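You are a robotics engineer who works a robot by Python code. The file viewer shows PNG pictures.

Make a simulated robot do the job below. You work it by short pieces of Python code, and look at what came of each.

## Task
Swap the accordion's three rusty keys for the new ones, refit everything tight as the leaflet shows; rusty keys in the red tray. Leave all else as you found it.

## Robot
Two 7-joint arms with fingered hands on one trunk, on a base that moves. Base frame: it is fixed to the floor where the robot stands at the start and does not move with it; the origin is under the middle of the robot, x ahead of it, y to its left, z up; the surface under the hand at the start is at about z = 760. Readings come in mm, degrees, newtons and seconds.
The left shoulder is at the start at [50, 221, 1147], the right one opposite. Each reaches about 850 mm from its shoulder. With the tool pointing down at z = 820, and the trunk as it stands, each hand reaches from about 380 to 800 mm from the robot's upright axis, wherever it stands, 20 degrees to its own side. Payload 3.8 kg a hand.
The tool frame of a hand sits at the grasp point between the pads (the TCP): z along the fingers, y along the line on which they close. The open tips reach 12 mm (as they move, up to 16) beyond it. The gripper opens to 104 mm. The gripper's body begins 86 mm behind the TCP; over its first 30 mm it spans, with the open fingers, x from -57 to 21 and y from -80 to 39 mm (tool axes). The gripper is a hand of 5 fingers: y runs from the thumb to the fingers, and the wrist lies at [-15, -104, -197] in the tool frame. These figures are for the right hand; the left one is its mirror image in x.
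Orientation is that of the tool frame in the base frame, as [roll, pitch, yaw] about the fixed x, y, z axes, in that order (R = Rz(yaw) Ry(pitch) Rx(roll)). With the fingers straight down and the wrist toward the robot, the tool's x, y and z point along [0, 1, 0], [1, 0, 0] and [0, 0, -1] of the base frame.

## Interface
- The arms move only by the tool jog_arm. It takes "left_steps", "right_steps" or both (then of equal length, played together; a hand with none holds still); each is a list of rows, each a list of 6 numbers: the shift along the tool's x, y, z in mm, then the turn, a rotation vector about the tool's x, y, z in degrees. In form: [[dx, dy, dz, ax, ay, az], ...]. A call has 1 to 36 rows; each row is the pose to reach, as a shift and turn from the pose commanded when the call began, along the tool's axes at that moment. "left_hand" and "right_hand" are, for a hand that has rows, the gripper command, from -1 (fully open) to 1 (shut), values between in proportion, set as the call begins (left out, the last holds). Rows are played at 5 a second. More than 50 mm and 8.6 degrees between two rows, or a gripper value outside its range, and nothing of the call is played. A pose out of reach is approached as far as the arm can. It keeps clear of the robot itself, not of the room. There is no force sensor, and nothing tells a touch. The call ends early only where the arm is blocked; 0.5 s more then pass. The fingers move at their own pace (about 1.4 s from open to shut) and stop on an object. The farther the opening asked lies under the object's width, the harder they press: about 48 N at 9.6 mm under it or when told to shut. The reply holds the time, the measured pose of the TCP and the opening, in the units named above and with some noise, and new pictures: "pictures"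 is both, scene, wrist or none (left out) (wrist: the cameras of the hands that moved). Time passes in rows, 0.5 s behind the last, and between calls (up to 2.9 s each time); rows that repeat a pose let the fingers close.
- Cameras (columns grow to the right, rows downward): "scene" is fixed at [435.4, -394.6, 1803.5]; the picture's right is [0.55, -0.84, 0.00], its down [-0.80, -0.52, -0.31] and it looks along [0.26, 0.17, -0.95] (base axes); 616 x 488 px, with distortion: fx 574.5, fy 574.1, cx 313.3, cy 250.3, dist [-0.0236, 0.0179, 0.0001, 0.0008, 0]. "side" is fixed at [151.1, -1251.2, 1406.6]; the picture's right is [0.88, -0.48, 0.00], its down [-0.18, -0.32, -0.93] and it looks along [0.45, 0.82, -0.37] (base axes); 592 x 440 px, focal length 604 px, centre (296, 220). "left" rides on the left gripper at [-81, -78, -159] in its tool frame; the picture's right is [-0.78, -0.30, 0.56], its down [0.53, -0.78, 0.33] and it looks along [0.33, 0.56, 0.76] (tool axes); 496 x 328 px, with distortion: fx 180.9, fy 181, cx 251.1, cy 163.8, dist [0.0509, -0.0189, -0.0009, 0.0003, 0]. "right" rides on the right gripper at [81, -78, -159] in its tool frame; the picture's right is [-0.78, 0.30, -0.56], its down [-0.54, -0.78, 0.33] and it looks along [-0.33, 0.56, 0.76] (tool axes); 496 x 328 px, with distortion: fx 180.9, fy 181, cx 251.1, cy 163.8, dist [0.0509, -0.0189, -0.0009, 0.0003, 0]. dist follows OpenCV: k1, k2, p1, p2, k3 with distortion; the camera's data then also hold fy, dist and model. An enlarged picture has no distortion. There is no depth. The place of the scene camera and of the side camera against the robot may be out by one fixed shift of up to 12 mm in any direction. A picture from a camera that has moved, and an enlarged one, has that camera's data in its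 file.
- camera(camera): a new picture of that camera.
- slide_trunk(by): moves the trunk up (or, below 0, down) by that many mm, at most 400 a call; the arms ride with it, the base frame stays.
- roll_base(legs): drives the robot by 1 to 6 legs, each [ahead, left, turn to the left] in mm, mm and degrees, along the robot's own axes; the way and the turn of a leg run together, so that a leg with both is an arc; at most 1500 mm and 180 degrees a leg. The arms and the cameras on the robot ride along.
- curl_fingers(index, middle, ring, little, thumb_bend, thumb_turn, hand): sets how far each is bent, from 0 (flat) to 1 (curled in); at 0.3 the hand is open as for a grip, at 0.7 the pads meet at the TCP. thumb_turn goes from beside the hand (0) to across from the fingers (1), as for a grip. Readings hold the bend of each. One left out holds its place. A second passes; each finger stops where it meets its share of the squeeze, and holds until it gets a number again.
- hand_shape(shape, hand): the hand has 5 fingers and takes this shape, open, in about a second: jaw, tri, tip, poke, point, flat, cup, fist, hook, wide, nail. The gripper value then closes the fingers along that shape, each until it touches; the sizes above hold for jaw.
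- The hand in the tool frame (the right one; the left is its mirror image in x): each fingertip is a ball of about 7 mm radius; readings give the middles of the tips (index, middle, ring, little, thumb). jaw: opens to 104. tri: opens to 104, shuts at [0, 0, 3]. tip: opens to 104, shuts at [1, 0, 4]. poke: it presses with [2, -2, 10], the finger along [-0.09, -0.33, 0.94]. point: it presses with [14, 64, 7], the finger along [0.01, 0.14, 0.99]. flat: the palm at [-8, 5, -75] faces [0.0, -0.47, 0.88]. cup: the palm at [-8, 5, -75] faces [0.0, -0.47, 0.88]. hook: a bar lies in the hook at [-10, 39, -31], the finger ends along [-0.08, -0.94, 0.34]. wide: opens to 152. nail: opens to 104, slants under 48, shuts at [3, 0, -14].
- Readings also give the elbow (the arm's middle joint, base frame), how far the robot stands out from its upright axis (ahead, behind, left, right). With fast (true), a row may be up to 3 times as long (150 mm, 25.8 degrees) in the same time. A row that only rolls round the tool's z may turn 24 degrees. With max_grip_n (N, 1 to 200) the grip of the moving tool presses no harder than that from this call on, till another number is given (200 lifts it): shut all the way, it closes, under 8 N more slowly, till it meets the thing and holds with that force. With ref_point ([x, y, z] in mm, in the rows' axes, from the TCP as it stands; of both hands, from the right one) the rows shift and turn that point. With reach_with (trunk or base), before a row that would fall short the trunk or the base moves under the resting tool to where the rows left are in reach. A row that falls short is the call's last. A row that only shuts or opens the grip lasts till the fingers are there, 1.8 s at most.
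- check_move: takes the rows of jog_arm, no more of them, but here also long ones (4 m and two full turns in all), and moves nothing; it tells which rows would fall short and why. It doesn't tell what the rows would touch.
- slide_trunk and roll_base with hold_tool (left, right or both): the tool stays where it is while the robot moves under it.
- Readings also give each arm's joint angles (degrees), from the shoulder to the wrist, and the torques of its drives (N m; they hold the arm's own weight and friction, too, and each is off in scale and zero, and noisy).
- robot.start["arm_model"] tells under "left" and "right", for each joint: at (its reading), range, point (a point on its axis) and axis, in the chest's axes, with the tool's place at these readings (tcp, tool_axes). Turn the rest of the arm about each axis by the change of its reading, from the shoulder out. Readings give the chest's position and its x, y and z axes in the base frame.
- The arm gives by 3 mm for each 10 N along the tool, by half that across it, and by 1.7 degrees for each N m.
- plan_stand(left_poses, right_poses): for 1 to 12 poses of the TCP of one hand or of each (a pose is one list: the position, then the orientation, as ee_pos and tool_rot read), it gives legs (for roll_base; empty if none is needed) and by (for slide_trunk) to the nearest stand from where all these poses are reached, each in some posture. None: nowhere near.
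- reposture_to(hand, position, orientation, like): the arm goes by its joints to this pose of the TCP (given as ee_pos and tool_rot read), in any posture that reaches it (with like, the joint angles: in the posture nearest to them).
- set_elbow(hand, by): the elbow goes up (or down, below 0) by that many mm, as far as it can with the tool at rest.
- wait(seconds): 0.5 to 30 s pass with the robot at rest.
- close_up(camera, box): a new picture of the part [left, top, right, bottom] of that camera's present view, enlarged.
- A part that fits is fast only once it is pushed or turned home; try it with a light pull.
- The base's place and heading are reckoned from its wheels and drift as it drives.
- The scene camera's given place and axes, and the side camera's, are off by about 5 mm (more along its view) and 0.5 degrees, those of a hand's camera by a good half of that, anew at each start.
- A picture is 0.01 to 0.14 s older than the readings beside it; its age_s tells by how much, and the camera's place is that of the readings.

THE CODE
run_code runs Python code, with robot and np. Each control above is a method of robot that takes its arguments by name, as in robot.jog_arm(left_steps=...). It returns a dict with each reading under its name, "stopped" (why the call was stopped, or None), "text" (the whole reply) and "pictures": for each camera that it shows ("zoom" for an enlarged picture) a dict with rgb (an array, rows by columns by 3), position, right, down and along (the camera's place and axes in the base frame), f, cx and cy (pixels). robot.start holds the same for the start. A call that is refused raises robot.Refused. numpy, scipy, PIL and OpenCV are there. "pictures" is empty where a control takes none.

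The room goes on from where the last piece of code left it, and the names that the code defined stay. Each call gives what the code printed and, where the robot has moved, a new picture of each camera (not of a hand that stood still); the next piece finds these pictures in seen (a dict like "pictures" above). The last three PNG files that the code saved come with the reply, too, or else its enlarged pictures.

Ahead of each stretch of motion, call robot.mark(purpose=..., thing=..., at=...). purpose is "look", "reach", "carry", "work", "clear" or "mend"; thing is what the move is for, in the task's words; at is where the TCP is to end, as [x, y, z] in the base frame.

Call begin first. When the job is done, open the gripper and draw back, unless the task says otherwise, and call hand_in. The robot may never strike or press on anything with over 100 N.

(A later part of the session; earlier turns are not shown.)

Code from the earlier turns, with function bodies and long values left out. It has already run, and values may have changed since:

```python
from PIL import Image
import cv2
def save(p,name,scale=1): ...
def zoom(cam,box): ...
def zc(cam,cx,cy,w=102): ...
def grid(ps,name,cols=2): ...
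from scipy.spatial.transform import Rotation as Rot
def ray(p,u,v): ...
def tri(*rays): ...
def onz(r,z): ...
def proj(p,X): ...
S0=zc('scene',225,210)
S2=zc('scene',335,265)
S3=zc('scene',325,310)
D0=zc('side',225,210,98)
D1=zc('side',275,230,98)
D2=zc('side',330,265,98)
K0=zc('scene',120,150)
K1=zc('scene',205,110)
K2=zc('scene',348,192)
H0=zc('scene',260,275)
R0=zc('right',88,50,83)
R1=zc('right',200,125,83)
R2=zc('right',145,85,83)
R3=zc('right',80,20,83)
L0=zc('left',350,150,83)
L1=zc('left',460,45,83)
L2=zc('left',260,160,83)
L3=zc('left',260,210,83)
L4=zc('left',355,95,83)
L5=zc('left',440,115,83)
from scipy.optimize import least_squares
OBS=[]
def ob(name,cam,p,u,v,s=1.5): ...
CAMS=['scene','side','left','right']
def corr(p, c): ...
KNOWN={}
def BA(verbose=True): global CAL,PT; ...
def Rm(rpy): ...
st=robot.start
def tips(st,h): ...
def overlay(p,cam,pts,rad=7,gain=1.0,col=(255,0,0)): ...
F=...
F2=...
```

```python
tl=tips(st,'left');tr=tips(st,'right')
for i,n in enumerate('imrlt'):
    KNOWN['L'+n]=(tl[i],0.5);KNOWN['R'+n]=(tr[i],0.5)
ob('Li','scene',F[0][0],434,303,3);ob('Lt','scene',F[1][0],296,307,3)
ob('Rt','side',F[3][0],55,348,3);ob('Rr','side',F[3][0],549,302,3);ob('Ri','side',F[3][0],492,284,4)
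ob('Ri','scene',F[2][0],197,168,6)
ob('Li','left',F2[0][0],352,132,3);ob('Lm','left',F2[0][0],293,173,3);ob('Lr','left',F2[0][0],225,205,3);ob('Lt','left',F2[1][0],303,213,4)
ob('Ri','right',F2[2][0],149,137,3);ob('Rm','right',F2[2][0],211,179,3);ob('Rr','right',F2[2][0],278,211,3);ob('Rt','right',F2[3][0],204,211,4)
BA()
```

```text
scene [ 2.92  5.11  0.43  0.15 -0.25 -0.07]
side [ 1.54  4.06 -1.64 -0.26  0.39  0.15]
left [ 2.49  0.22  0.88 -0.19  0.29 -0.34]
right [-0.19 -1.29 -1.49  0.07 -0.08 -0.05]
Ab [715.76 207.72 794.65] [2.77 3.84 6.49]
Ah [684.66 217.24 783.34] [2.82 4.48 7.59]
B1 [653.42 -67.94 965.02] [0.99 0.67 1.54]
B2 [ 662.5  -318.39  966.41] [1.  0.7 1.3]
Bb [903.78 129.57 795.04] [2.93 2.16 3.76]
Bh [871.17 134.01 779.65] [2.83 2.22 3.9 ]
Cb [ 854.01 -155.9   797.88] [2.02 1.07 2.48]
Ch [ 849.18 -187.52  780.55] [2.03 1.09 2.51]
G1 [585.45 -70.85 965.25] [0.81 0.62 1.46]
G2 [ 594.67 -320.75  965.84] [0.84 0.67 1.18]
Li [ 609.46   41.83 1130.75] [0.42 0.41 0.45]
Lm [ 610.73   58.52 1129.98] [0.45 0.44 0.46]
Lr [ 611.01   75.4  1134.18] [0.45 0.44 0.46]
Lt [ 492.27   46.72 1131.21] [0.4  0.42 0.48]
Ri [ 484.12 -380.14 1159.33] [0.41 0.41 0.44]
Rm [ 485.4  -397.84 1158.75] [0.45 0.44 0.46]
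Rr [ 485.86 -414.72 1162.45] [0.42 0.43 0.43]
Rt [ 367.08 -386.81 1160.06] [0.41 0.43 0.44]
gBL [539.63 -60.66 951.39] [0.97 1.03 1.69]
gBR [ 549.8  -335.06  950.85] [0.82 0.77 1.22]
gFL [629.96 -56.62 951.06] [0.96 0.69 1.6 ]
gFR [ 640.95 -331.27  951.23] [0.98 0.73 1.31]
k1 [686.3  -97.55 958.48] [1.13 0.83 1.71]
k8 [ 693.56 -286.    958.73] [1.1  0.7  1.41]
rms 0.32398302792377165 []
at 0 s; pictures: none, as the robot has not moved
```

```python
def C(p,cam): return corr(p,CAL[cam])
def ortho(p,cam,x0,x1,y0,y1,z,s=2,step=50,gain=1.0):
    # image: up=+x, left=+y
    q=C(p,cam)
    xs=np.arange(x1,x0,-1/s);ys=np.arange(y1,y0,-1/s)
    X,Y=np.meshgrid(xs,ys,indexing='ij')
    P=np.stack([X,Y,np.full_like(X,z)],-1)
    uv=proj(q,P).astype(np.float32)
    im=cv2.remap(p['rgb'],uv[...,0],uv[...,1],cv2.INTER_CUBIC)
    if gain!=1: im=np.clip(255*(im/255.)**(1/gain),0,255).astype(np.uint8)
    if step:
        ov=im.copy()
        for x in np.arange(np.ceil(x0/step)*step,x1,step):
            r=int(round((x1-x)*s));cv2.line(ov,(0,r),(im.shape[1],r),(0,0,255),1);cv2.putText(im,str(int(x)),(2,r-2),0,0.4,(0,0,255),1);cv2.putText(ov,str(int(x)),(2,r-2),0,0.4,(0,0,255),1)
        for y in np.arange(np.ceil(y0/step)*step,y1,step):
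            c=int(round((y1-y)*s));cv2.line(ov,(c,0),(c,im.shape[0]),(0,0,255),1);cv2.putText(im,str(int(y)),(c+2,12),0,0.4,(0,0,255),1);cv2.putText(ov,str(int(y)),(c+2,12),0,0.4,(0,0,255),1)
        im=cv2.addWeighted(im,0.65,ov,0.35,0)
    return im
full=zoom('scene',[0,0,616,488])
Image.fromarray(ortho(full,'scene',380,1150,-800,400,765,s=1)).save('a.png')
T0=zc('scene',520,335);T1=zc('scene',450,290);T2=zc('scene',410,350);T3=zc('scene',465,400)
E0=zc('side',430,385,98);E1=zc('side',350,350,150);E2=zc('side',180,235,98)
grid([T0,T1,T2,T3],'b.png');grid([E0,E1,E2,zc('side',240,300,98)],'c.png')
```

```text
at 0 s; pictures: a.png, b.png, c.png
```

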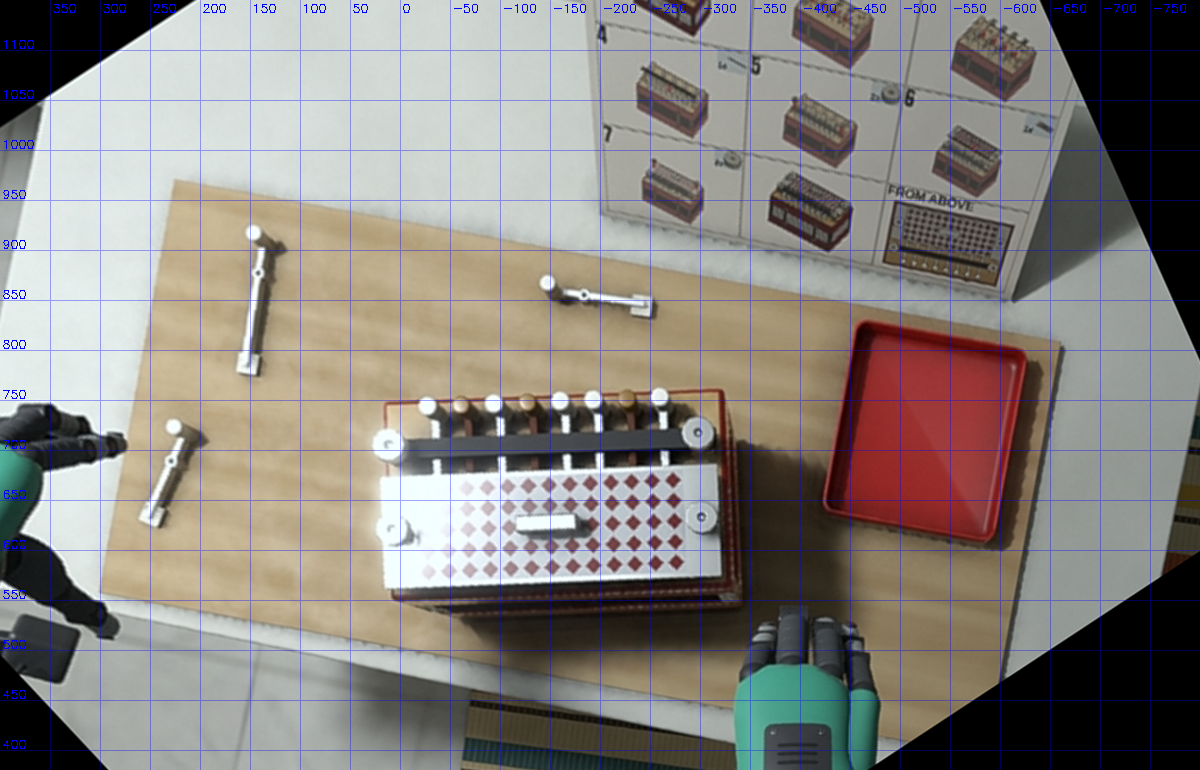

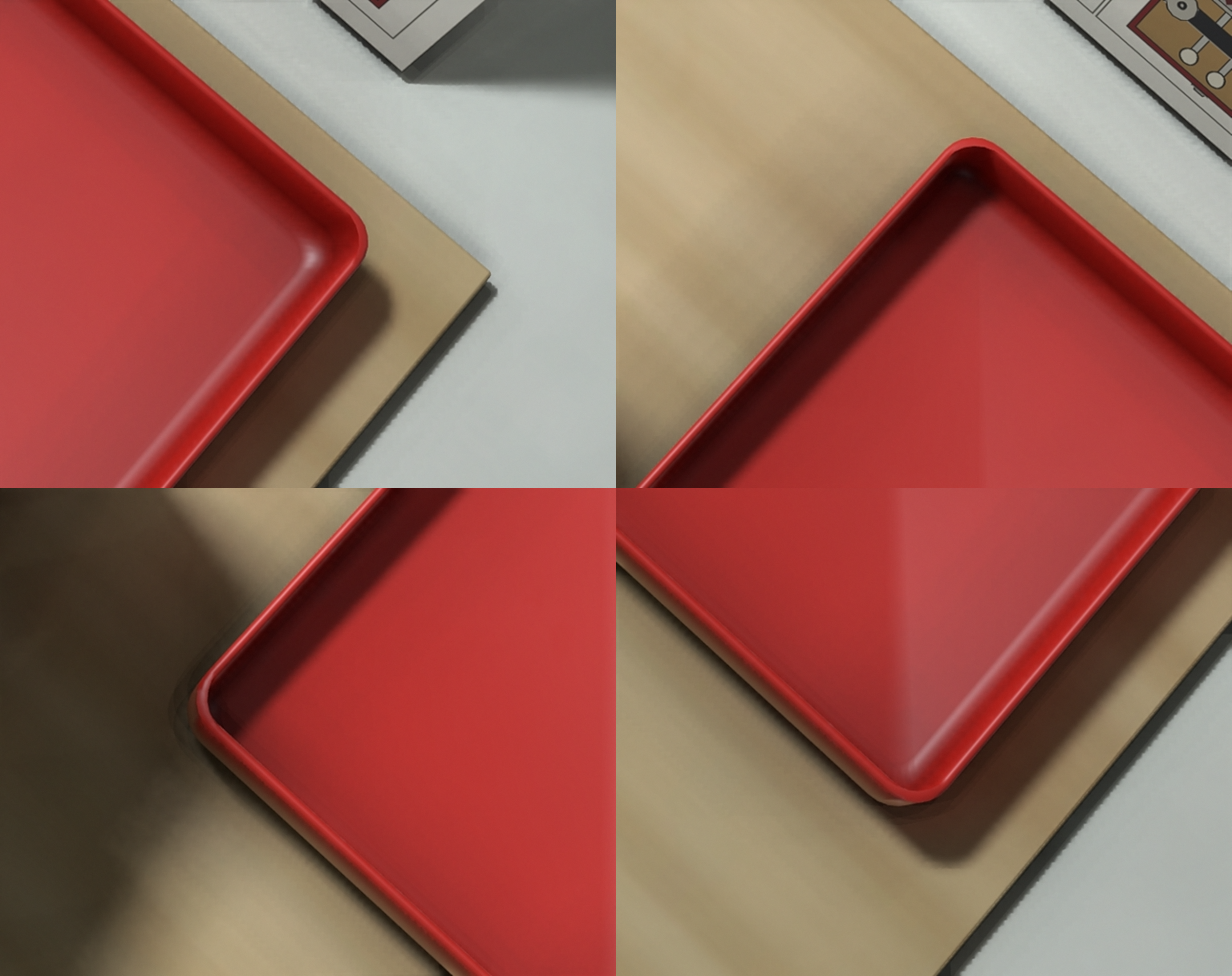

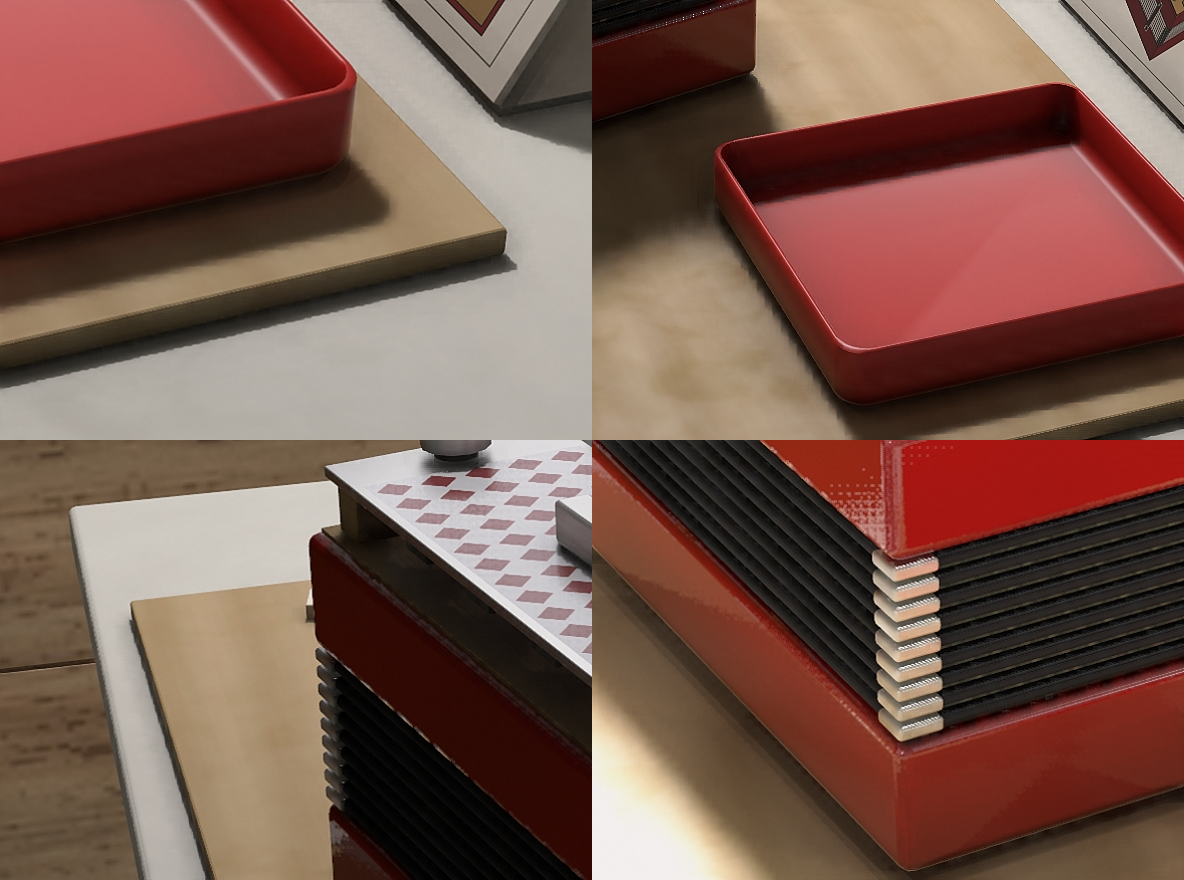

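```python
ob('bdFR','scene',T0,490,274);ob('bdFR','side',E0,506,229)
ob('bdBL','scene',F[1][0],959-616,216);ob('bdBL','side',E2,131,602-440)
ob('bdFL','scene',zc('scene',205,60),0,0);OBS.pop()
BA(False)
for n in ['bdFR','bdBL','G1','G2','B1','B2','Ab','Ah','Bb','Bh','Cb','Ch']: print(n,PT[n])
# nut sizes
def big(p,u,v,w=60,s=6,gain=1.3):
    im=p['rgb'];M=np.array([[s,0,-(u-w)*s],[0,s,-(v-w)*s]],float)
    o=cv2.warpAffine(im,M,(2*w*s,2*w*s),flags=cv2.INTER_CUBIC)
    o=np.clip(255*(o/255.)**(1/gain),0,255).astype(np.uint8)
    for k in range(int(np.ceil((u-w)/10))*10,int(u+w),10):
        c=int((k-u+w)*s);cv2.line(o,(c,0),(c,8),(0,0,255),1);cv2.putText(o,str(k),(c-10,20),0,0.35,(0,0,255),1)
    for k in range(int(np.ceil((v-w)/10))*10,int(v+w),10):
        c=int((k-v+w)*s);cv2.line(o,(0,c),(8,c),(0,0,255),1);cv2.putText(o,str(k),(10,c+4),0,0.35,(0,0,255),1)
    return o
grid([big(D1,206,265,60,5),big(D1,396,235,80,4,2),big(D0,333,250,60,5),big(D2,335,200,90,3)],'a.png')
def zat(p,cam,u,v,xy):
    o,d=ray(C(p,cam),u,v);t=((np.array(xy)-o[:2])@d[:2])/(d[:2]@d[:2]);return o+t*d
Image.fromarray(np.hstack([ortho(S3,'scene',570,620,-345,-295,966,s=10,step=10),ortho(H0,'scene',560,610,-235,-155,968,s=10,step=10)])).save('b.png')
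```

```text
bdFR [ 807.11 -660.09  767.37]
bdBL [558.45 299.7  765.37]
G1 [585.43 -70.76 965.18]
G2 [ 594.71 -320.69  965.71]
B1 [653.4  -67.86 964.97]
B2 [ 662.54 -318.34  966.32]
Ab [716.11 208.33 793.95]
Ah [685.02 217.96 782.49]
Bb [904.1  129.96 794.64]
Bh [871.49 134.43 779.19]
Cb [ 854.11 -155.73  797.71]
Ch [ 849.3  -187.34  780.35]
at 0 s; pictures: a.png, b.png
```

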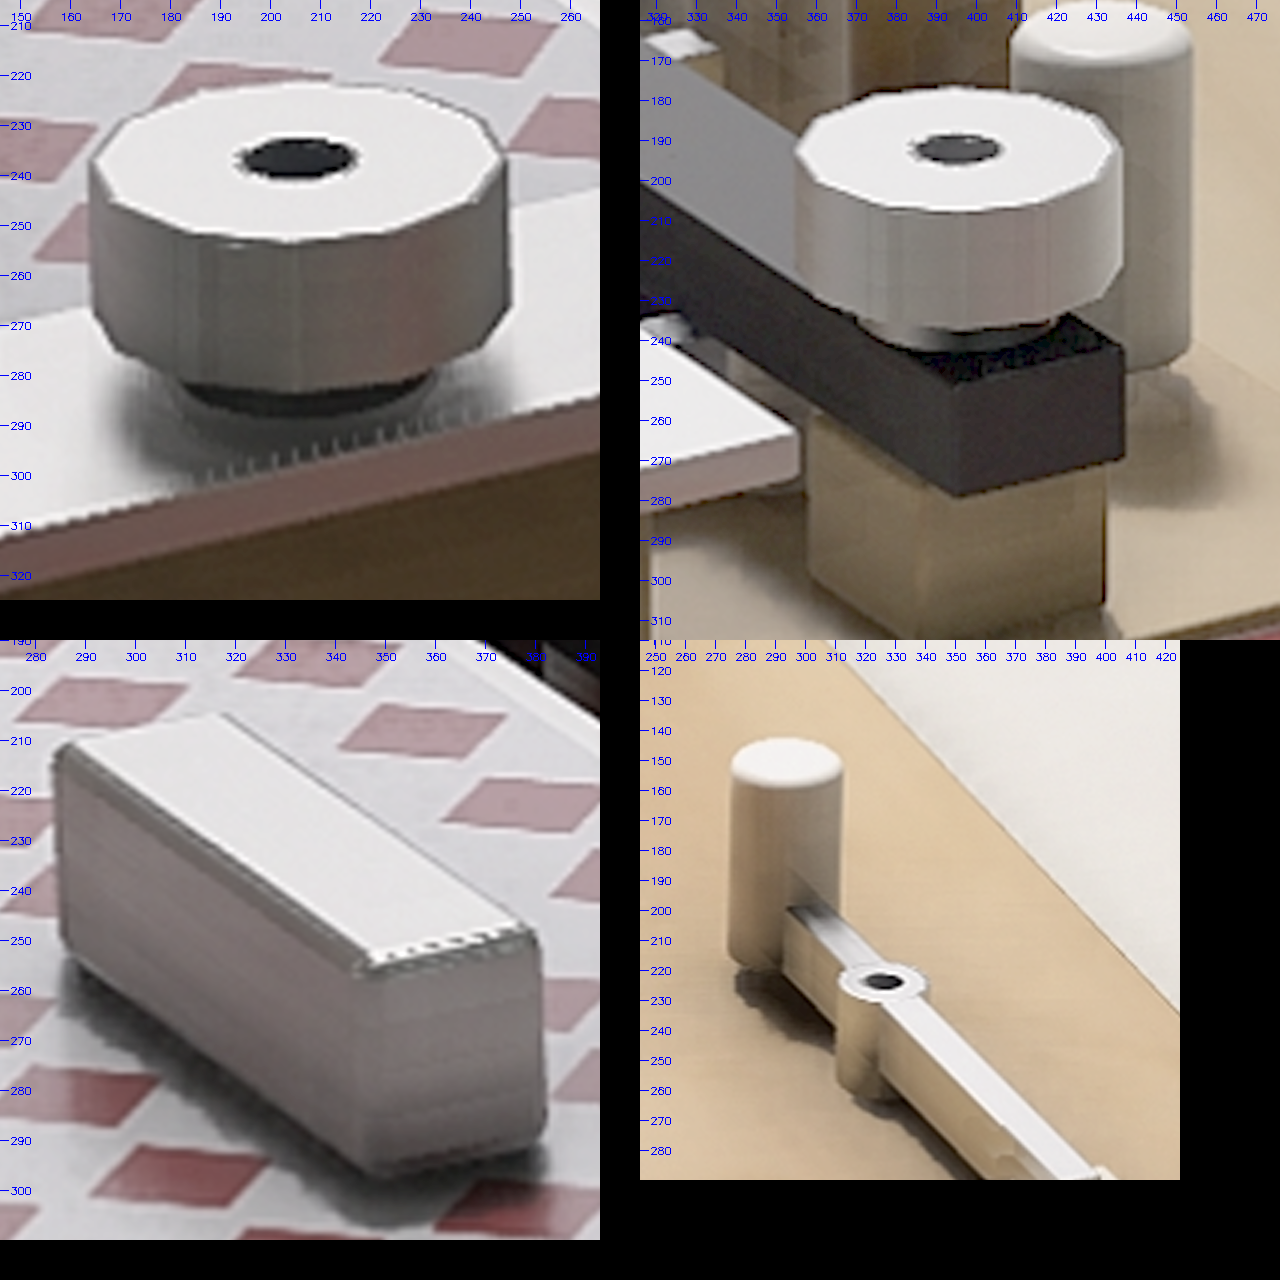

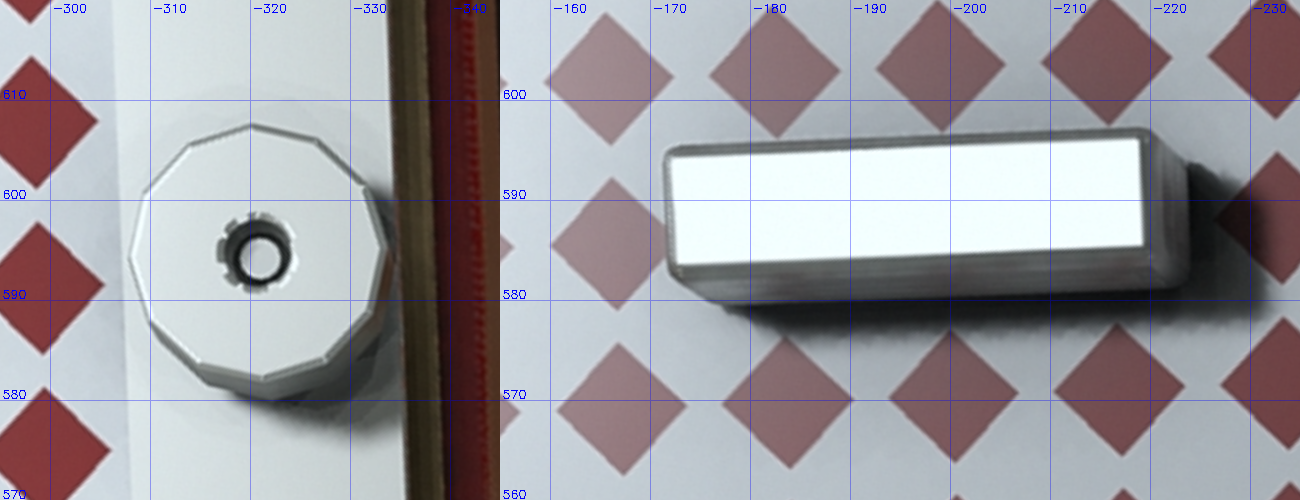

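```python
a=zoom('scene',[0,290,250,488]);b=zoom('right',[0,130,300,328]);c=zoom('left',[230,150,496,328]);d=zoom('side',[0,150,300,440])
grid([a,d,b,c],'a.png')
Pa,Pb,Pc,Pd=a,b,c,d
```

```text
at 0 s; pictures: a.png
```

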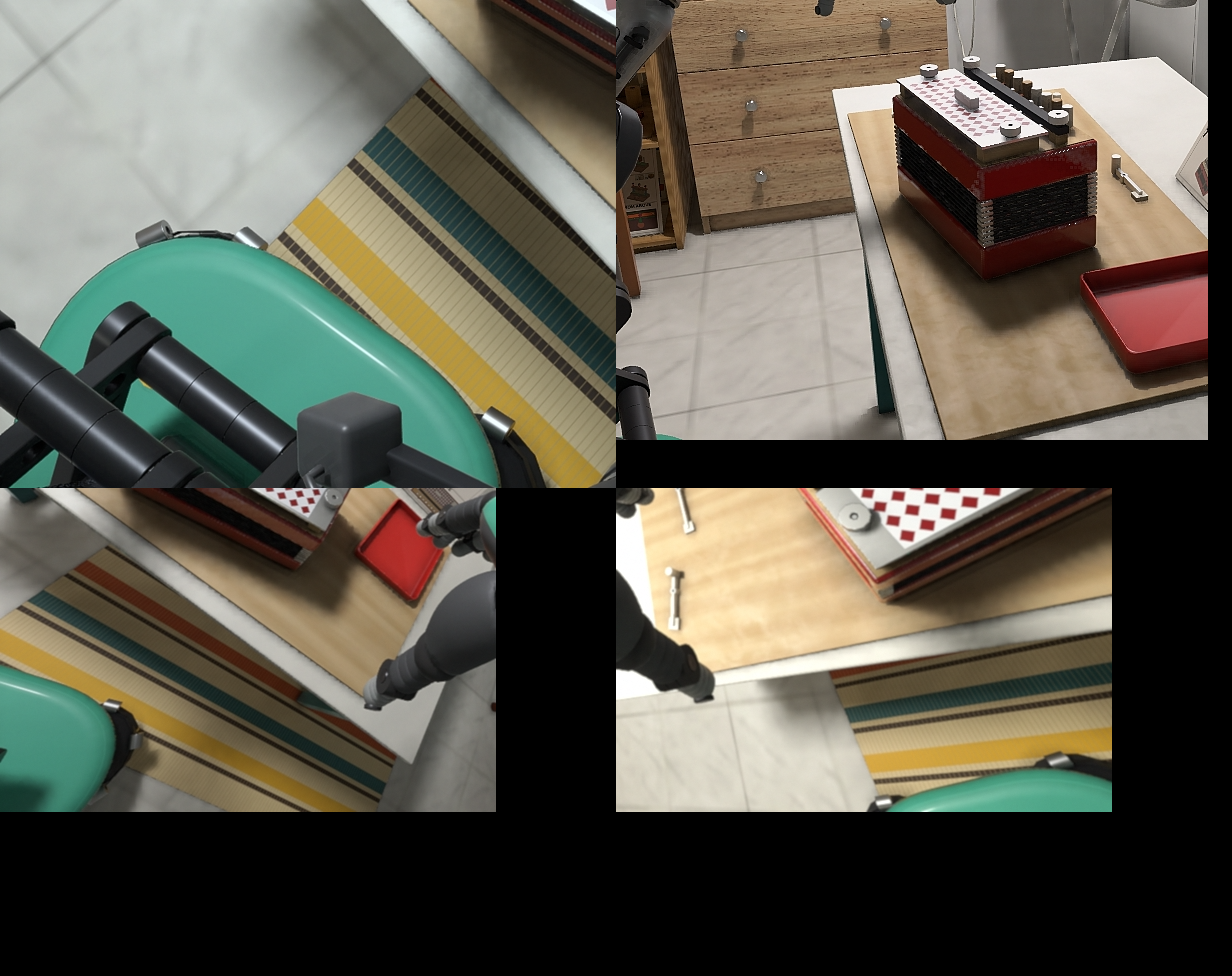

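```python
def ony(r,y):
    o,d=r;return o+d*(y-o[1])/d[1]
qa=C(Pa,'scene');qd=C(Pd,'side')
for y in [-100,0,100]:
    print(y,'knee side',ony(ray(qd,32,380),y),'hip side',ony(ray(qd,16,305),y))
    print('   scene knee left end',ony(ray(qa,135,303),y),' upper tube',ony(ray(qa,5,312),y),ony(ray(qa,200,455),-y))
print('base front',onz(ray(qa,380,325),200),onz(ray(qa,380,325),300))
print('table edge',[onz(ray(qa,u,v),759) for u,v in [(335,0),(616,300)]])
print('leg',onz(ray(qd,268,412),0),onz(ray(C(Pb,'right'),300,205),0))
# kinematic model
AM=robot.start['arm_model']
def fk(h,q):
    m=AM[h];R=np.eye(3);t=np.zeros(3);pts=[];axs=[]
    for i in range(7):
        p=R@np.array(m['point'][i])+t;a=R@np.array(m['axis'][i]);a=a/np.linalg.norm(a)
        pts.append(p);axs.append(a)
        Ri=Rot.from_rotvec(a*np.radians(q[i]-m['at'][i])).as_matrix()
        R=Ri@R;t=Ri@(t-p)+p
    return R@np.array(m['tcp'])+t,R@np.array(m['tool_axes']).T,np.array(pts),np.array(axs)
cp=np.array(st['chest position']);ca=np.array(st['chest axes']).T
for h in ['left','right']:
    p,R,pts,axs=fk(h,st[h+'_joint angles']);print(h,ca@p+cp,st[h+'_ee_pos'],(pts@ca.T+cp))
```

```text
-100 knee side [ 150.56 -100.    601.77] hip side [ 149.99 -100.    721.18]
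   scene knee left end [ 272.09 -100.   1033.29]  upper tube [ 261.86 -100.   1151.08] [-15.46 100.    73.09]
0 knee side [150.5    0.   532.37] hip side [149.88   0.   662.12]
   scene knee left end [218.48   0.   777.4 ]  upper tube [204.84   0.   934.45] [ 74.21   0.   418.66]
100 knee side [150.44 100.   462.98] hip side [149.77 100.   603.05]
   scene knee left end [164.87 100.   521.5 ]  upper tube [147.83 100.   717.81] [ 163.89 -100.    764.23]
base front [227.78 -14.69 200.  ] [240.59 -38.75 300.  ]
table edge [array([468.42,  28.23, 759.  ]), array([ 405.99, -280.04,  759.  ])]
leg [600.62 390.35   0.  ] [ 397.07 -659.67    0.  ]
left [ 559.71   34.16 1130.88] [551.4, 47.3, 1133.8] [[  50.83  151.43 1146.55]
 [  50.83  220.43 1146.5 ]
 [ 129.07  257.63 1159.48]
 [ 321.94  318.87 1200.9 ]
 [ 382.91  240.03 1244.91]
 [ 456.09   46.71 1328.76]
 [ 489.04   47.26 1284.7 ]]
right [ 433.41 -400.46 1154.38] [426.4, -386.4, 1162.4] [[  50.79 -152.68 1146.54]
 [  50.78 -221.78 1146.48]
 [  68.15 -305.5  1127.71]
 [ 129.31 -501.48 1105.05]
 [ 202.37 -492.37 1185.42]
 [ 329.94 -416.78 1352.01]
 [ 362.81 -416.5  1307.97]]
at 0 s; pictures: none, as the robot has not moved
```

```python
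R0m=np.array([[0,1,0],[1,0,0],[0,0,-1.]]).T
def Rz(a): return Rot.from_euler('z',a,degrees=True).as_matrix()
def RY(psi): return Rz(psi)@R0m
LAST=robot.start
CMD={h:(np.array(LAST[h+'_ee_pos']),Rm(LAST[h+'_tool_rot'])) for h in ['left','right']}
def torows(h,poses,base=None):
    p0,R_0=CMD[h] if base is None else base
    return [list(map(float,np.r_[R_0.T@(np.array(p)-p0),np.degrees(Rot.from_matrix(R_0.T@R).as_rotvec())])) for p,R in poses]
def chk(h,poses):
    r=robot.check_move(**{h+'_steps':torows(h,poses)});return r
P=np.array([594.7-130,-320.7+170,961])
r=chk('right',[(P+[0,0,50],RY(0))]+[(P,RY(a)) for a in range(0,200,15)])
print(r['text']);print([k for k in r.keys()])
r=chk('right',[(P+[0,0,50],RY(0))]+[(P,RY(a)) for a in range(0,-150,-15)])
print(r['text'])
```

```text
right hand would fall short: row 14, 15 (row 14: joint 3, 7 at its end (1 is at the shoulder); short by 1.0 mm and 48.0 degrees; another posture of the arm reaches the last pose; with reach_with the robot looks for a place from which the rows are in reach)
right fingertips at the last pose, as now bent (base frame): [[410.0, -174.0, 956.0], [405.0, -157.0, 955.0], [400.0, -141.0, 959.0], [398.0, -126.0, 978.0], [521.0, -138.0, 957.0]]
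['stopped', 'text', 'right hand would fall short', 'right fingertips at the last pose, as now bent (base frame)', 'pictures']
right hand would fall short: row 11 (row 11: joint 3, 7 at its end (1 is at the shoulder); short by 1.0 mm and 3.0 degrees; another posture of the arm reaches the last pose; with reach_with the robot looks for a place from which the rows are in reach)
right fingertips at the last pose, as now bent (base frame): [[428.0, -198.0, 956.0], [415.0, -187.0, 955.0], [403.0, -175.0, 959.0], [394.0, -163.0, 978.0], [506.0, -111.0, 957.0]]
at 0 s; pictures: scene, side
```

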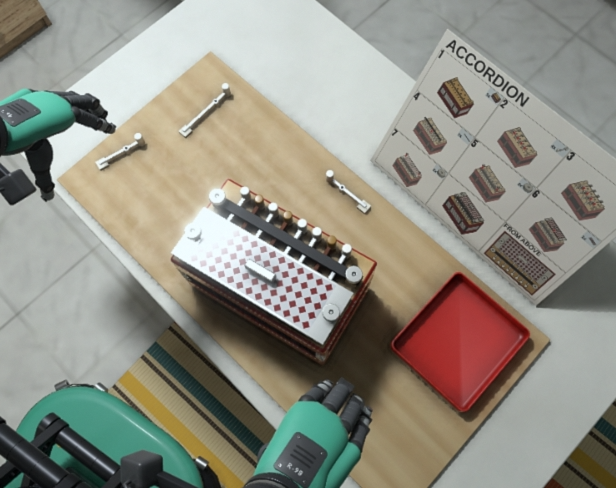

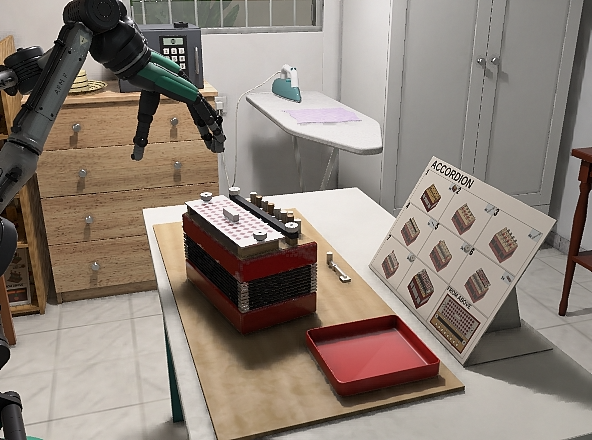

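```python
import re
def firstfail(h,poses):
    r=chk(h,poses);t=r.get(h+' hand would fall short')
    if not t: return None,''
    m=re.search(r'row (\d+)',str(t))
    return (int(m.group(1)) if m else None),str(t)
def yawrange(h,P,stand=(0,0,0),dz=0):
    Q=Rz(-stand[2])@(np.array(P,float)-[stand[0],stand[1],dz]);out=[]
    for sg in [-1,1]:
        A=[sg*a for a in range(0,195,15)]
        k,t=firstfail(h,[(Q+[0,0,50],RY(0))]+[(Q,RY(a)) for a in A])
        out.append(A[-1]+stand[2] if k is None else (A[k-3]+stand[2] if k>=3 else None))
    return out
T={'G1':('left',[585,-71,961]),'B1':('left',[653,-68,961]),'G2':('right',[595,-321,961]),'B2':('right',[662,-318,961]),
 'A':('left',[700,212,780]),'B':('left',[904,130,785]),'Cl':('left',[854,-156,785]),'Cr':('right',[854,-156,785]),'tray':('right',[700,-500,790])}
for stand in [(130,-170,0),(160,-130,-5),(170,-100,-8)]:
    print(stand,{n:yawrange(h,P,stand) for n,(h,P) in T.items()})
```

```text
(130, -170, 0) {'G1': [-45, 180], 'B1': [-45, 180], 'G2': [-120, 165], 'B2': [-135, 165], 'A': [-15, 135], 'B': [None, None], 'Cl': [None, None], 'Cr': [None, None], 'tray': [-150, 105]}
(160, -130, -5) {'G1': [-50, 175], 'B1': [-50, 175], 'G2': [-125, 160], 'B2': [-140, 160], 'A': [-20, 175], 'B': [-5, 40], 'Cl': [-35, 25], 'Cr': [-20, 40], 'tray': [-155, 100]}
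(170, -100, -8) {'G1': [-68, 172], 'B1': [-53, 172], 'G2': [-128, 157], 'B2': [-143, 157], 'A': [-23, 172], 'B': [-8, 67], 'Cl': [-38, 37], 'Cr': [-23, 37], 'tray': [-143, 97]}
at 0 s; pictures: scene, side
```

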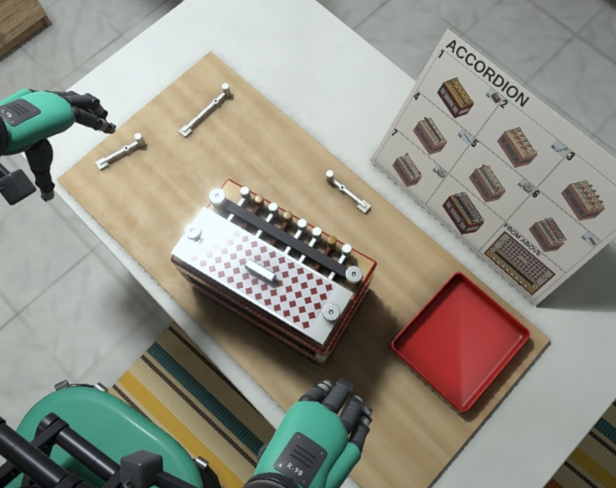

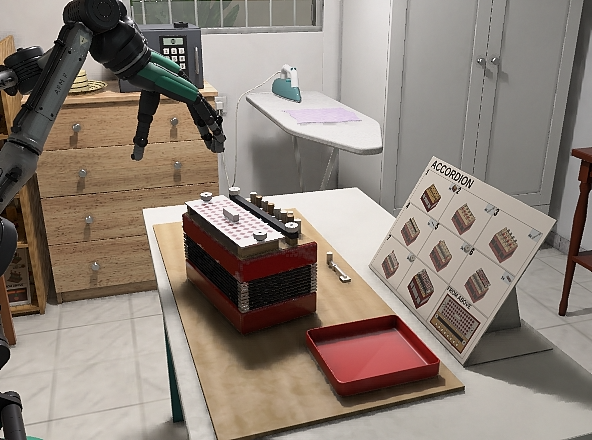

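```python
a=zoom('side',[0,0,240,190]);qa=C(a,'side')
h='right';p,R,pts,axs=fk(h,st[h+'_joint angles']);W=pts@ca.T+cp
wr=np.array(st['right_ee_pos'])+Rm(st['right_tool_rot'])@[-15,-104,-197]
el=np.array(st['right_elbow'])
im=overlay(a,'side',[wr+(el-wr)*t for t in [0,.2,.4,.6,.8,1]],rad=45,gain=2)
Image.fromarray(im).resize((1184,880),Image.LANCZOS).save('a.png')
print(np.linalg.norm(wr-el),np.linalg.norm(el-[50,-221,1147]))
def pose6(p,R): return list(map(float,np.r_[p,Rot.from_matrix(R).as_euler('xyz',degrees=True)]))
for psi in [0,45,81]:
    print(psi,robot.plan_stand(right_poses=[pose6([854,-156,788],RY(psi))])['text'])
print(chk('left',[([425,100,1011],RY(0))]+[([425,100,961],RY(a)) for a in range(0,-120,-15)])['text'])
```

```text
336.1347736753052 296.81164060730504
0 legs: [[150.0, 0.0, 0.0]]
by: -200.0
45 legs: [[225.0, 0.0, 0.0]]
by: -100.0
81 legs: [[225.0, 0.0, 0.0]]
by: -200.0
left hand would fall short: row 6, 7, 8, 9 (row 6: joint 7 at its end (1 is at the shoulder); short by 0.0 mm and 4.0 degrees; another posture of the arm reaches the last pose; with reach_with the robot looks for a place from which the rows are in reach)
left fingertips at the last pose, as now bent (base frame): [[407.0, 44.0, 958.0], [423.0, 39.0, 957.0], [439.0, 34.0, 961.0], [454.0, 33.0, 980.0], [443.0, 156.0, 960.0]]
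at 0 s; pictures: scene, side, a.png
```

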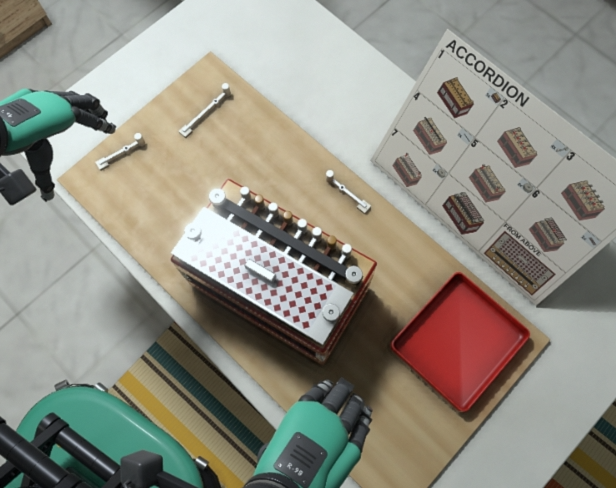

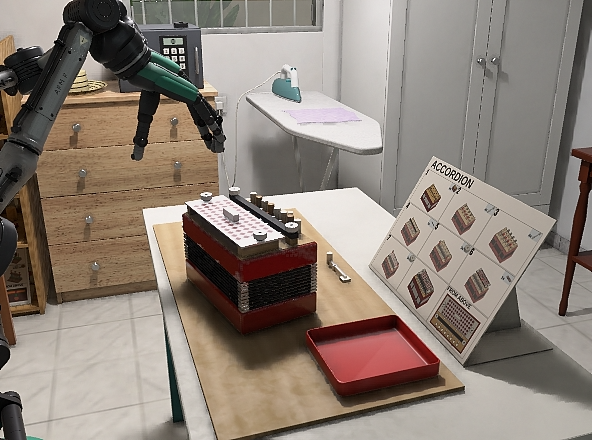

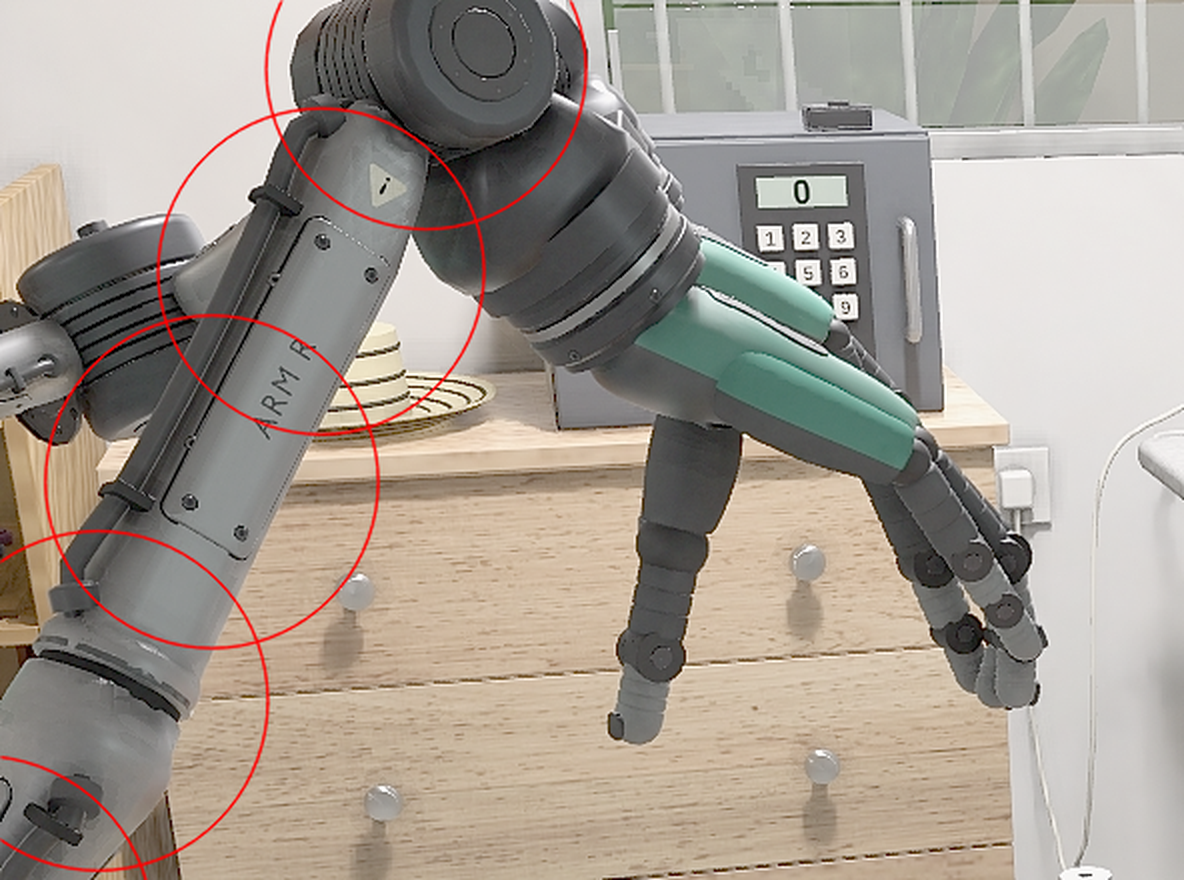

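```python
T={'G1':('left',[585,-71,961]),'B1':('left',[653,-68,961]),'G1r':('right',[585,-71,961]),'B1r':('right',[653,-68,961]),'G2':('right',[595,-321,961]),'B2':('right',[662,-318,961]),
 'A':('left',[716,208,788]),'B':('left',[904,130,788]),'Cr':('right',[854,-156,788]),'tray':('right',[740,-500,790]),'grille':('right',[530,-505,780]),'nutp':('right',[440,-480,775]),'bar':('left',[575,110,775]),'nutl':('left',[680,90,775])}
for stand in [(205,-110,0)]:
    print(stand,{n:yawrange(h,P,stand) for n,(h,P) in T.items()})
```

```text
(205, -110, 0) {'G1': [-60, 180], 'B1': [-60, 180], 'G1r': [-120, 150], 'B1r': [-120, 150], 'G2': [None, None], 'B2': [-135, 165], 'A': [-15, 180], 'B': [-15, 60], 'Cr': [-60, 75], 'tray': [-165, 105], 'grille': [-135, 165], 'nutp': [None, None], 'bar': [-45, 180], 'nutl': [-45, 180]}
at 0 s; pictures: scene, side
```

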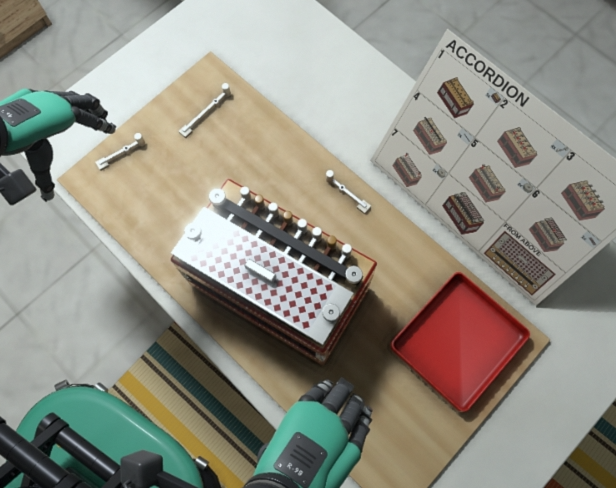

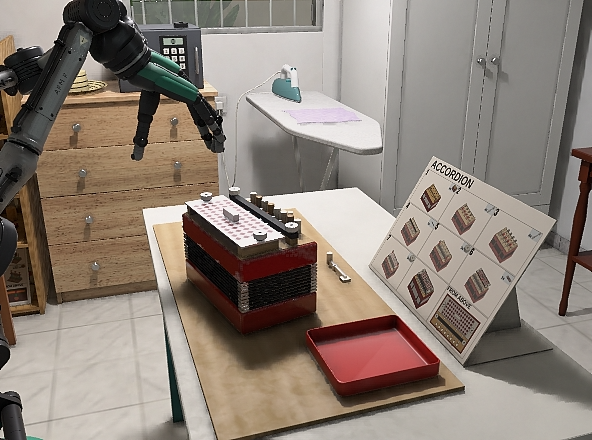

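```python
for P in [[390,-211,961],[235,-370,775]]:
    P=np.array(P,float)
    print(firstfail('right',[(P+[0,0,50],RY(0))]+[(P,RY(a)) for a in range(0,180,15)]))
    print(firstfail('right',[(P+[0,0,50],RY(30))]+[(P,RY(a)) for a in range(30,180,15)]))
for stand,dz in [((205,-110,0),60),((195,-110,0),40)]:
    print(stand,dz,{n:yawrange(h,P,stand,dz) for n,(h,P) in T.items()})
```

```text
(1, 'row 1, 2, 3 (row 1: joint 4 at its end (1 is at the shoulder); short by 20.0 mm and 0.0 degrees; another posture of the arm reaches the last pose; with reach_with the robot looks for a place from which the rows are in reach)')
(None, '')
(1, 'row 1, 2, 3, 4 (row 1: joint 4 at its end (1 is at the shoulder); short by 192.0 mm and 0.0 degrees; another posture of the arm reaches the last pose; with reach_with the robot looks for a place from which the rows are in reach)')
(None, '')
(205, -110, 0) 60 {'G1': [-60, 180], 'B1': [-60, 180], 'G1r': [-105, 150], 'B1r': [-120, 165], 'G2': [None, None], 'B2': [-120, 165], 'A': [-30, 180], 'B': [-15, 45], 'Cr': [-45, 60], 'tray': [-150, 90], 'grille': [-180, 180], 'nutp': [None, None], 'bar': [None, None], 'nutl': [-45, 180]}
(195, -110, 0) 40 {'G1': [-60, 180], 'B1': [-60, 180], 'G1r': [-105, 150], 'B1r': [-120, 165], 'G2': [None, None], 'B2': [-120, 165], 'A': [-15, 180], 'B': [0, 45], 'Cr': [-45, 60], 'tray': [-150, 90], 'grille': [-180, 180], 'nutp': [None, None], 'bar': [None, None], 'nutl': [-45, 180]}
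at 0 s; pictures: scene, side
```

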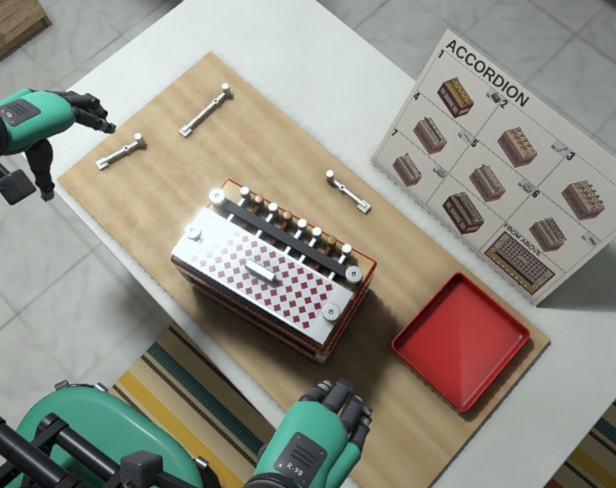

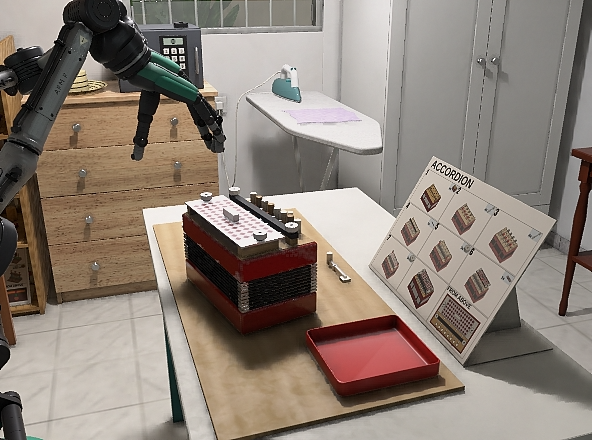

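```python
res={n:yawrange(h,P,(180,-70,0)) for n,(h,P) in T.items()};print(res)
LOG=[]
def upd(r):
    global LAST
    LAST=r;LOG.append({k:v for k,v in r.items() if k!='pictures'});return r
def meas(h,r=None):
    r=r or LAST;return np.array(r[h+'_ee_pos']),Rm(r[h+'_tool_rot'])
def yaw_of(R): return np.degrees(np.arctan2(R[1,1],R[0,1]))
def show(h):
    p,R=meas(h);pc,Rc=CMD[h]
    print(h,'pos',p,'yaw %.2f'%yaw_of(R),'err',p-pc,np.degrees(Rot.from_matrix(R@Rc.T).as_rotvec()),'gap',LAST[h+'_finger_gap'],'stopped',LAST['stopped'],'t',LAST['clock'])
if all(v[0] is not None for v in res.values()):
    robot.mark(purpose='reach',thing='accordion grille nut',at=[606,-456,1162])
    r=upd(robot.roll_base(legs=[[180,-70,0]]));print(r['text'])
```

```text
{'G1': [-60, 180], 'B1': [-60, 180], 'G1r': [-120, 165], 'B1r': [-90, 165], 'G2': [-120, 165], 'B2': [-135, 165], 'A': [-30, 180], 'B': [-15, 45], 'Cr': [-60, 60], 'tray': [-135, 75], 'grille': [-180, 165], 'nutp': [-120, 165], 'bar': [-45, 180], 'nutl': [-45, 180]}
clock: 2.7
left_ee_pos: [735.7, -26.4, 1135.7]
left_tool_rot: [179.8, -0.1, 90.1]
left_finger_gap: 103.7
left_shape: jaw
left_bend: [0.3, 0.3, 0.3, 0.3, 0.3, 0.97]
left_fingertips: [[-5.5, 57.9, 3.2], [10.9, 59.4, 4.0], [28.1, 59.6, -0.3], [43.4, 57.1, -19.1], [-0.5, -59.1, 2.5]]
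left_joint angles: [106.6, 26.8, -71.3, 91.0, -114.8, 95.2, -121.0]
left_joint torques: [15.2, -0.03, 7.39, -1.16, -0.53, -0.32, -0.07]
left_elbow: [504.8, 257.0, 1197.8]
right_ee_pos: [606.9, -460.6, 1160.9]
right_tool_rot: [179.9, 0.2, 89.9]
right_finger_gap: 103.7
right_shape: jaw
right_bend: [0.3, 0.3, 0.3, 0.3, 0.3, 0.97]
right_fingertips: [[6.4, 57.7, 3.2], [-11.2, 59.1, 3.8], [-28.3, 59.5, 0.2], [-43.3, 57.7, -19.2], [-0.6, -59.3, 2.1]]
right_joint angles: [55.3, 72.1, -2.0, 112.3, 76.6, -105.1, 22.4]
right_joint torques: [7.19, 7.07, 5.21, 0.02, -0.32, 0.74, 0.04]
right_elbow: [318.3, -572.4, 1106.0]
trunk travel left (down, up): [-225.0, 231.0]
robot x, y, heading: [183.5, -74.9, -0.2]
stands out: [628.0, 363.0, 402.0, 571.0]
chest position: [179.0, -71.7, 1154.7]
chest axes: [[0.9918, -0.001, -0.1282], [0.001, 1.0, 0.0001], [0.1282, -0.0002, 0.9918]]
at 3 s; pictures: scene, right, left, side
```

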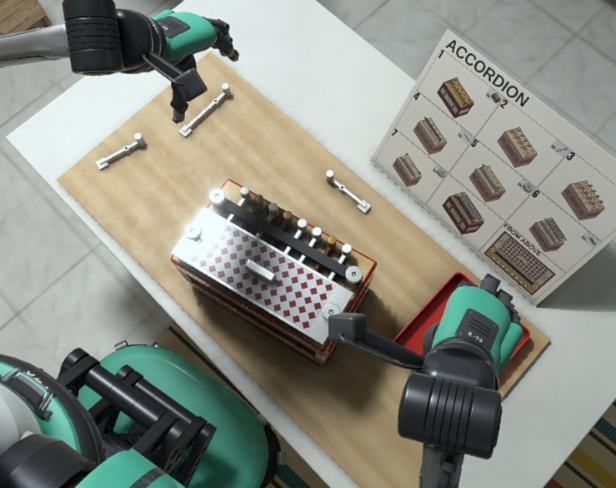

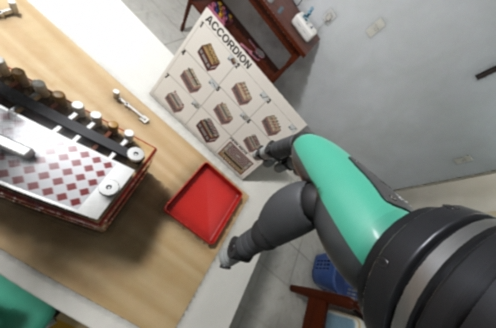

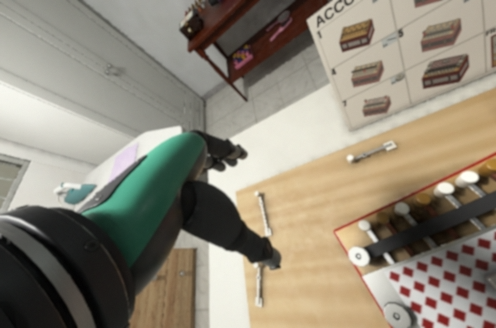

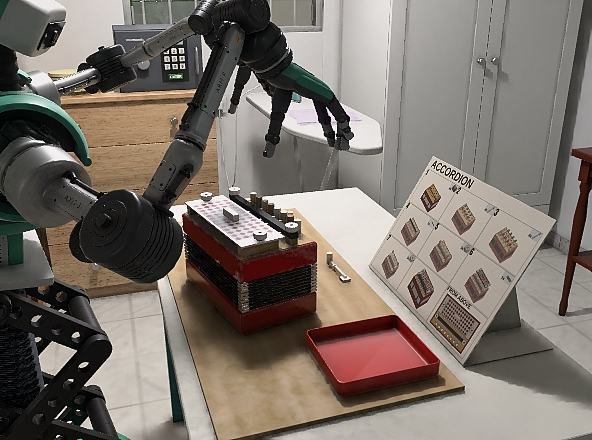

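```python
for h in ['left','right']: CMD[h]=meas(h)
def fullcam(cam):
    return robot.camera(camera=cam)['pictures'][cam]
def projd(p,X):
    X=np.asarray(X,float)-p['position'];z=X@p['along'];x=(X@p['right'])/z;y=(X@p['down'])/z
    if 'dist' in p:
        k=p['dist'];r2=x*x+y*y;s=1+k[0]*r2+k[1]*r2*r2;x,y=x*s,y*s
    return np.array([p['cx']+p['f']*x,p['cy']+p['f']*y])
def look(cam,X,w=None,fp=None):
    fp=fp or fullcam(cam)
    u,v=projd(C(fp,cam),X)
    return zc(cam,u,v,w or {'scene':102,'side':98}.get(cam,83))
def redblobs(p,amin=60):
    im=p['rgb'].astype(np.float32);R,G,B=im[...,0],im[...,1],im[...,2]
    s=(R-(G+B)/2)/(R+20);s=cv2.GaussianBlur(s,(0,0),0.8)
    m=((s>0.22)&(np.abs(G-B)<0.16*R+6)).astype(np.uint8)
    n,lab,stt,cen=cv2.connectedComponentsWithStats(m)
    out=[]
    for i in range(1,n):
        x,y,w,hh,a=stt[i]
        if a<amin or x<=1 or y<=1 or x+w>=m.shape[1]-1 or y+hh>=m.shape[0]-1: continue
        out.append(np.argwhere(lab==i)[:,::-1].astype(float))
    return out
def blobs_on(p,cam,z):
    q=C(p,cam);res=[]
    for px in redblobs(p):
        d=np.outer((px[:,0]-q['cx'])/q['f'],q['right'])+np.outer((px[:,1]-q['cy'])/q['f'],q['down'])+q['along']
        t=(z-q['position'][2])/d[:,2];P=q['position']+d*t[:,None]
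        wgt=t**2/np.abs(d[:,2])/q['f']**2
        c=(P*wgt[:,None]).sum(0)/wgt.sum();cov=np.cov((P[:,:2]).T,aweights=wgt);ev=np.linalg.eigvalsh(cov)
        res.append((c,wgt.sum(),np.sqrt(ev[1]/ev[0]),proj(q,c)))
    return res
L=[]
for p in [H0,S3,S0]:
    for c,a,e,uv in blobs_on(p,'scene',951):
        if 50<a<110 and e<1.15: L.append((c,a,e))
th=np.radians(2.1);O=np.array([590.07,-195.7]);A2=np.array([[np.cos(th),np.sin(th)],[-np.sin(th),np.cos(th)]])
U=np.array([A2@(c[:2]-O) for c,a,e in L]);print(np.c_[U,[a for c,a,e in L]][np.lexsort((U[:,1],U[:,0].round(-1)))])
```

```text
[[ -33.37 -101.59   87.22]
 [ -33.43  -84.7    86.31]
 [ -33.46  -67.7    85.51]
 [ -33.51  -50.86   83.96]
 [ -33.57  -33.87   82.25]
 [ -33.6   -16.93   80.95]
 [ -33.66   -0.     75.26]
 [ -16.57 -101.55   87.83]
 [ -16.64  -84.7    87.08]
 [ -16.6   -84.64   87.47]
 [ -16.67  -67.72   86.06]
 [ -16.65  -67.68   86.13]
 [ -16.71  -50.81   84.87]
 [ -16.69  -50.77   85.07]
 [ -16.75  -33.86   82.4 ]
 [ -16.97  -16.96   76.08]
 [   0.31 -101.49   87.53]
 [   0.25  -84.58   87.08]
 [   0.19  -67.68   85.96]
 [   0.21  -67.63   86.09]
 [   0.15  -50.78   84.27]
 [   0.17  -50.73   84.34]
 [  17.13 -101.46   87.46]
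 [  17.08  -84.56   86.78]
 [  17.01  -67.63   85.88]
 [  17.03  -67.57   85.96]
 [  16.98  -50.72   84.49]
 [  16.99  -50.67   84.16]
 [  16.94  -33.78   81.57]
 [  16.96  -33.71   81.51]
 [  33.93 -101.42   86.42]
 [  33.88  -84.52   85.84]
 [  33.84  -67.54   84.98]
 [  33.78  -50.68   83.26]
 [  33.73  -33.73   81.16]
 [  33.7   -16.8    77.97]]
at 3 s; pictures: none, as the robot has not moved
```

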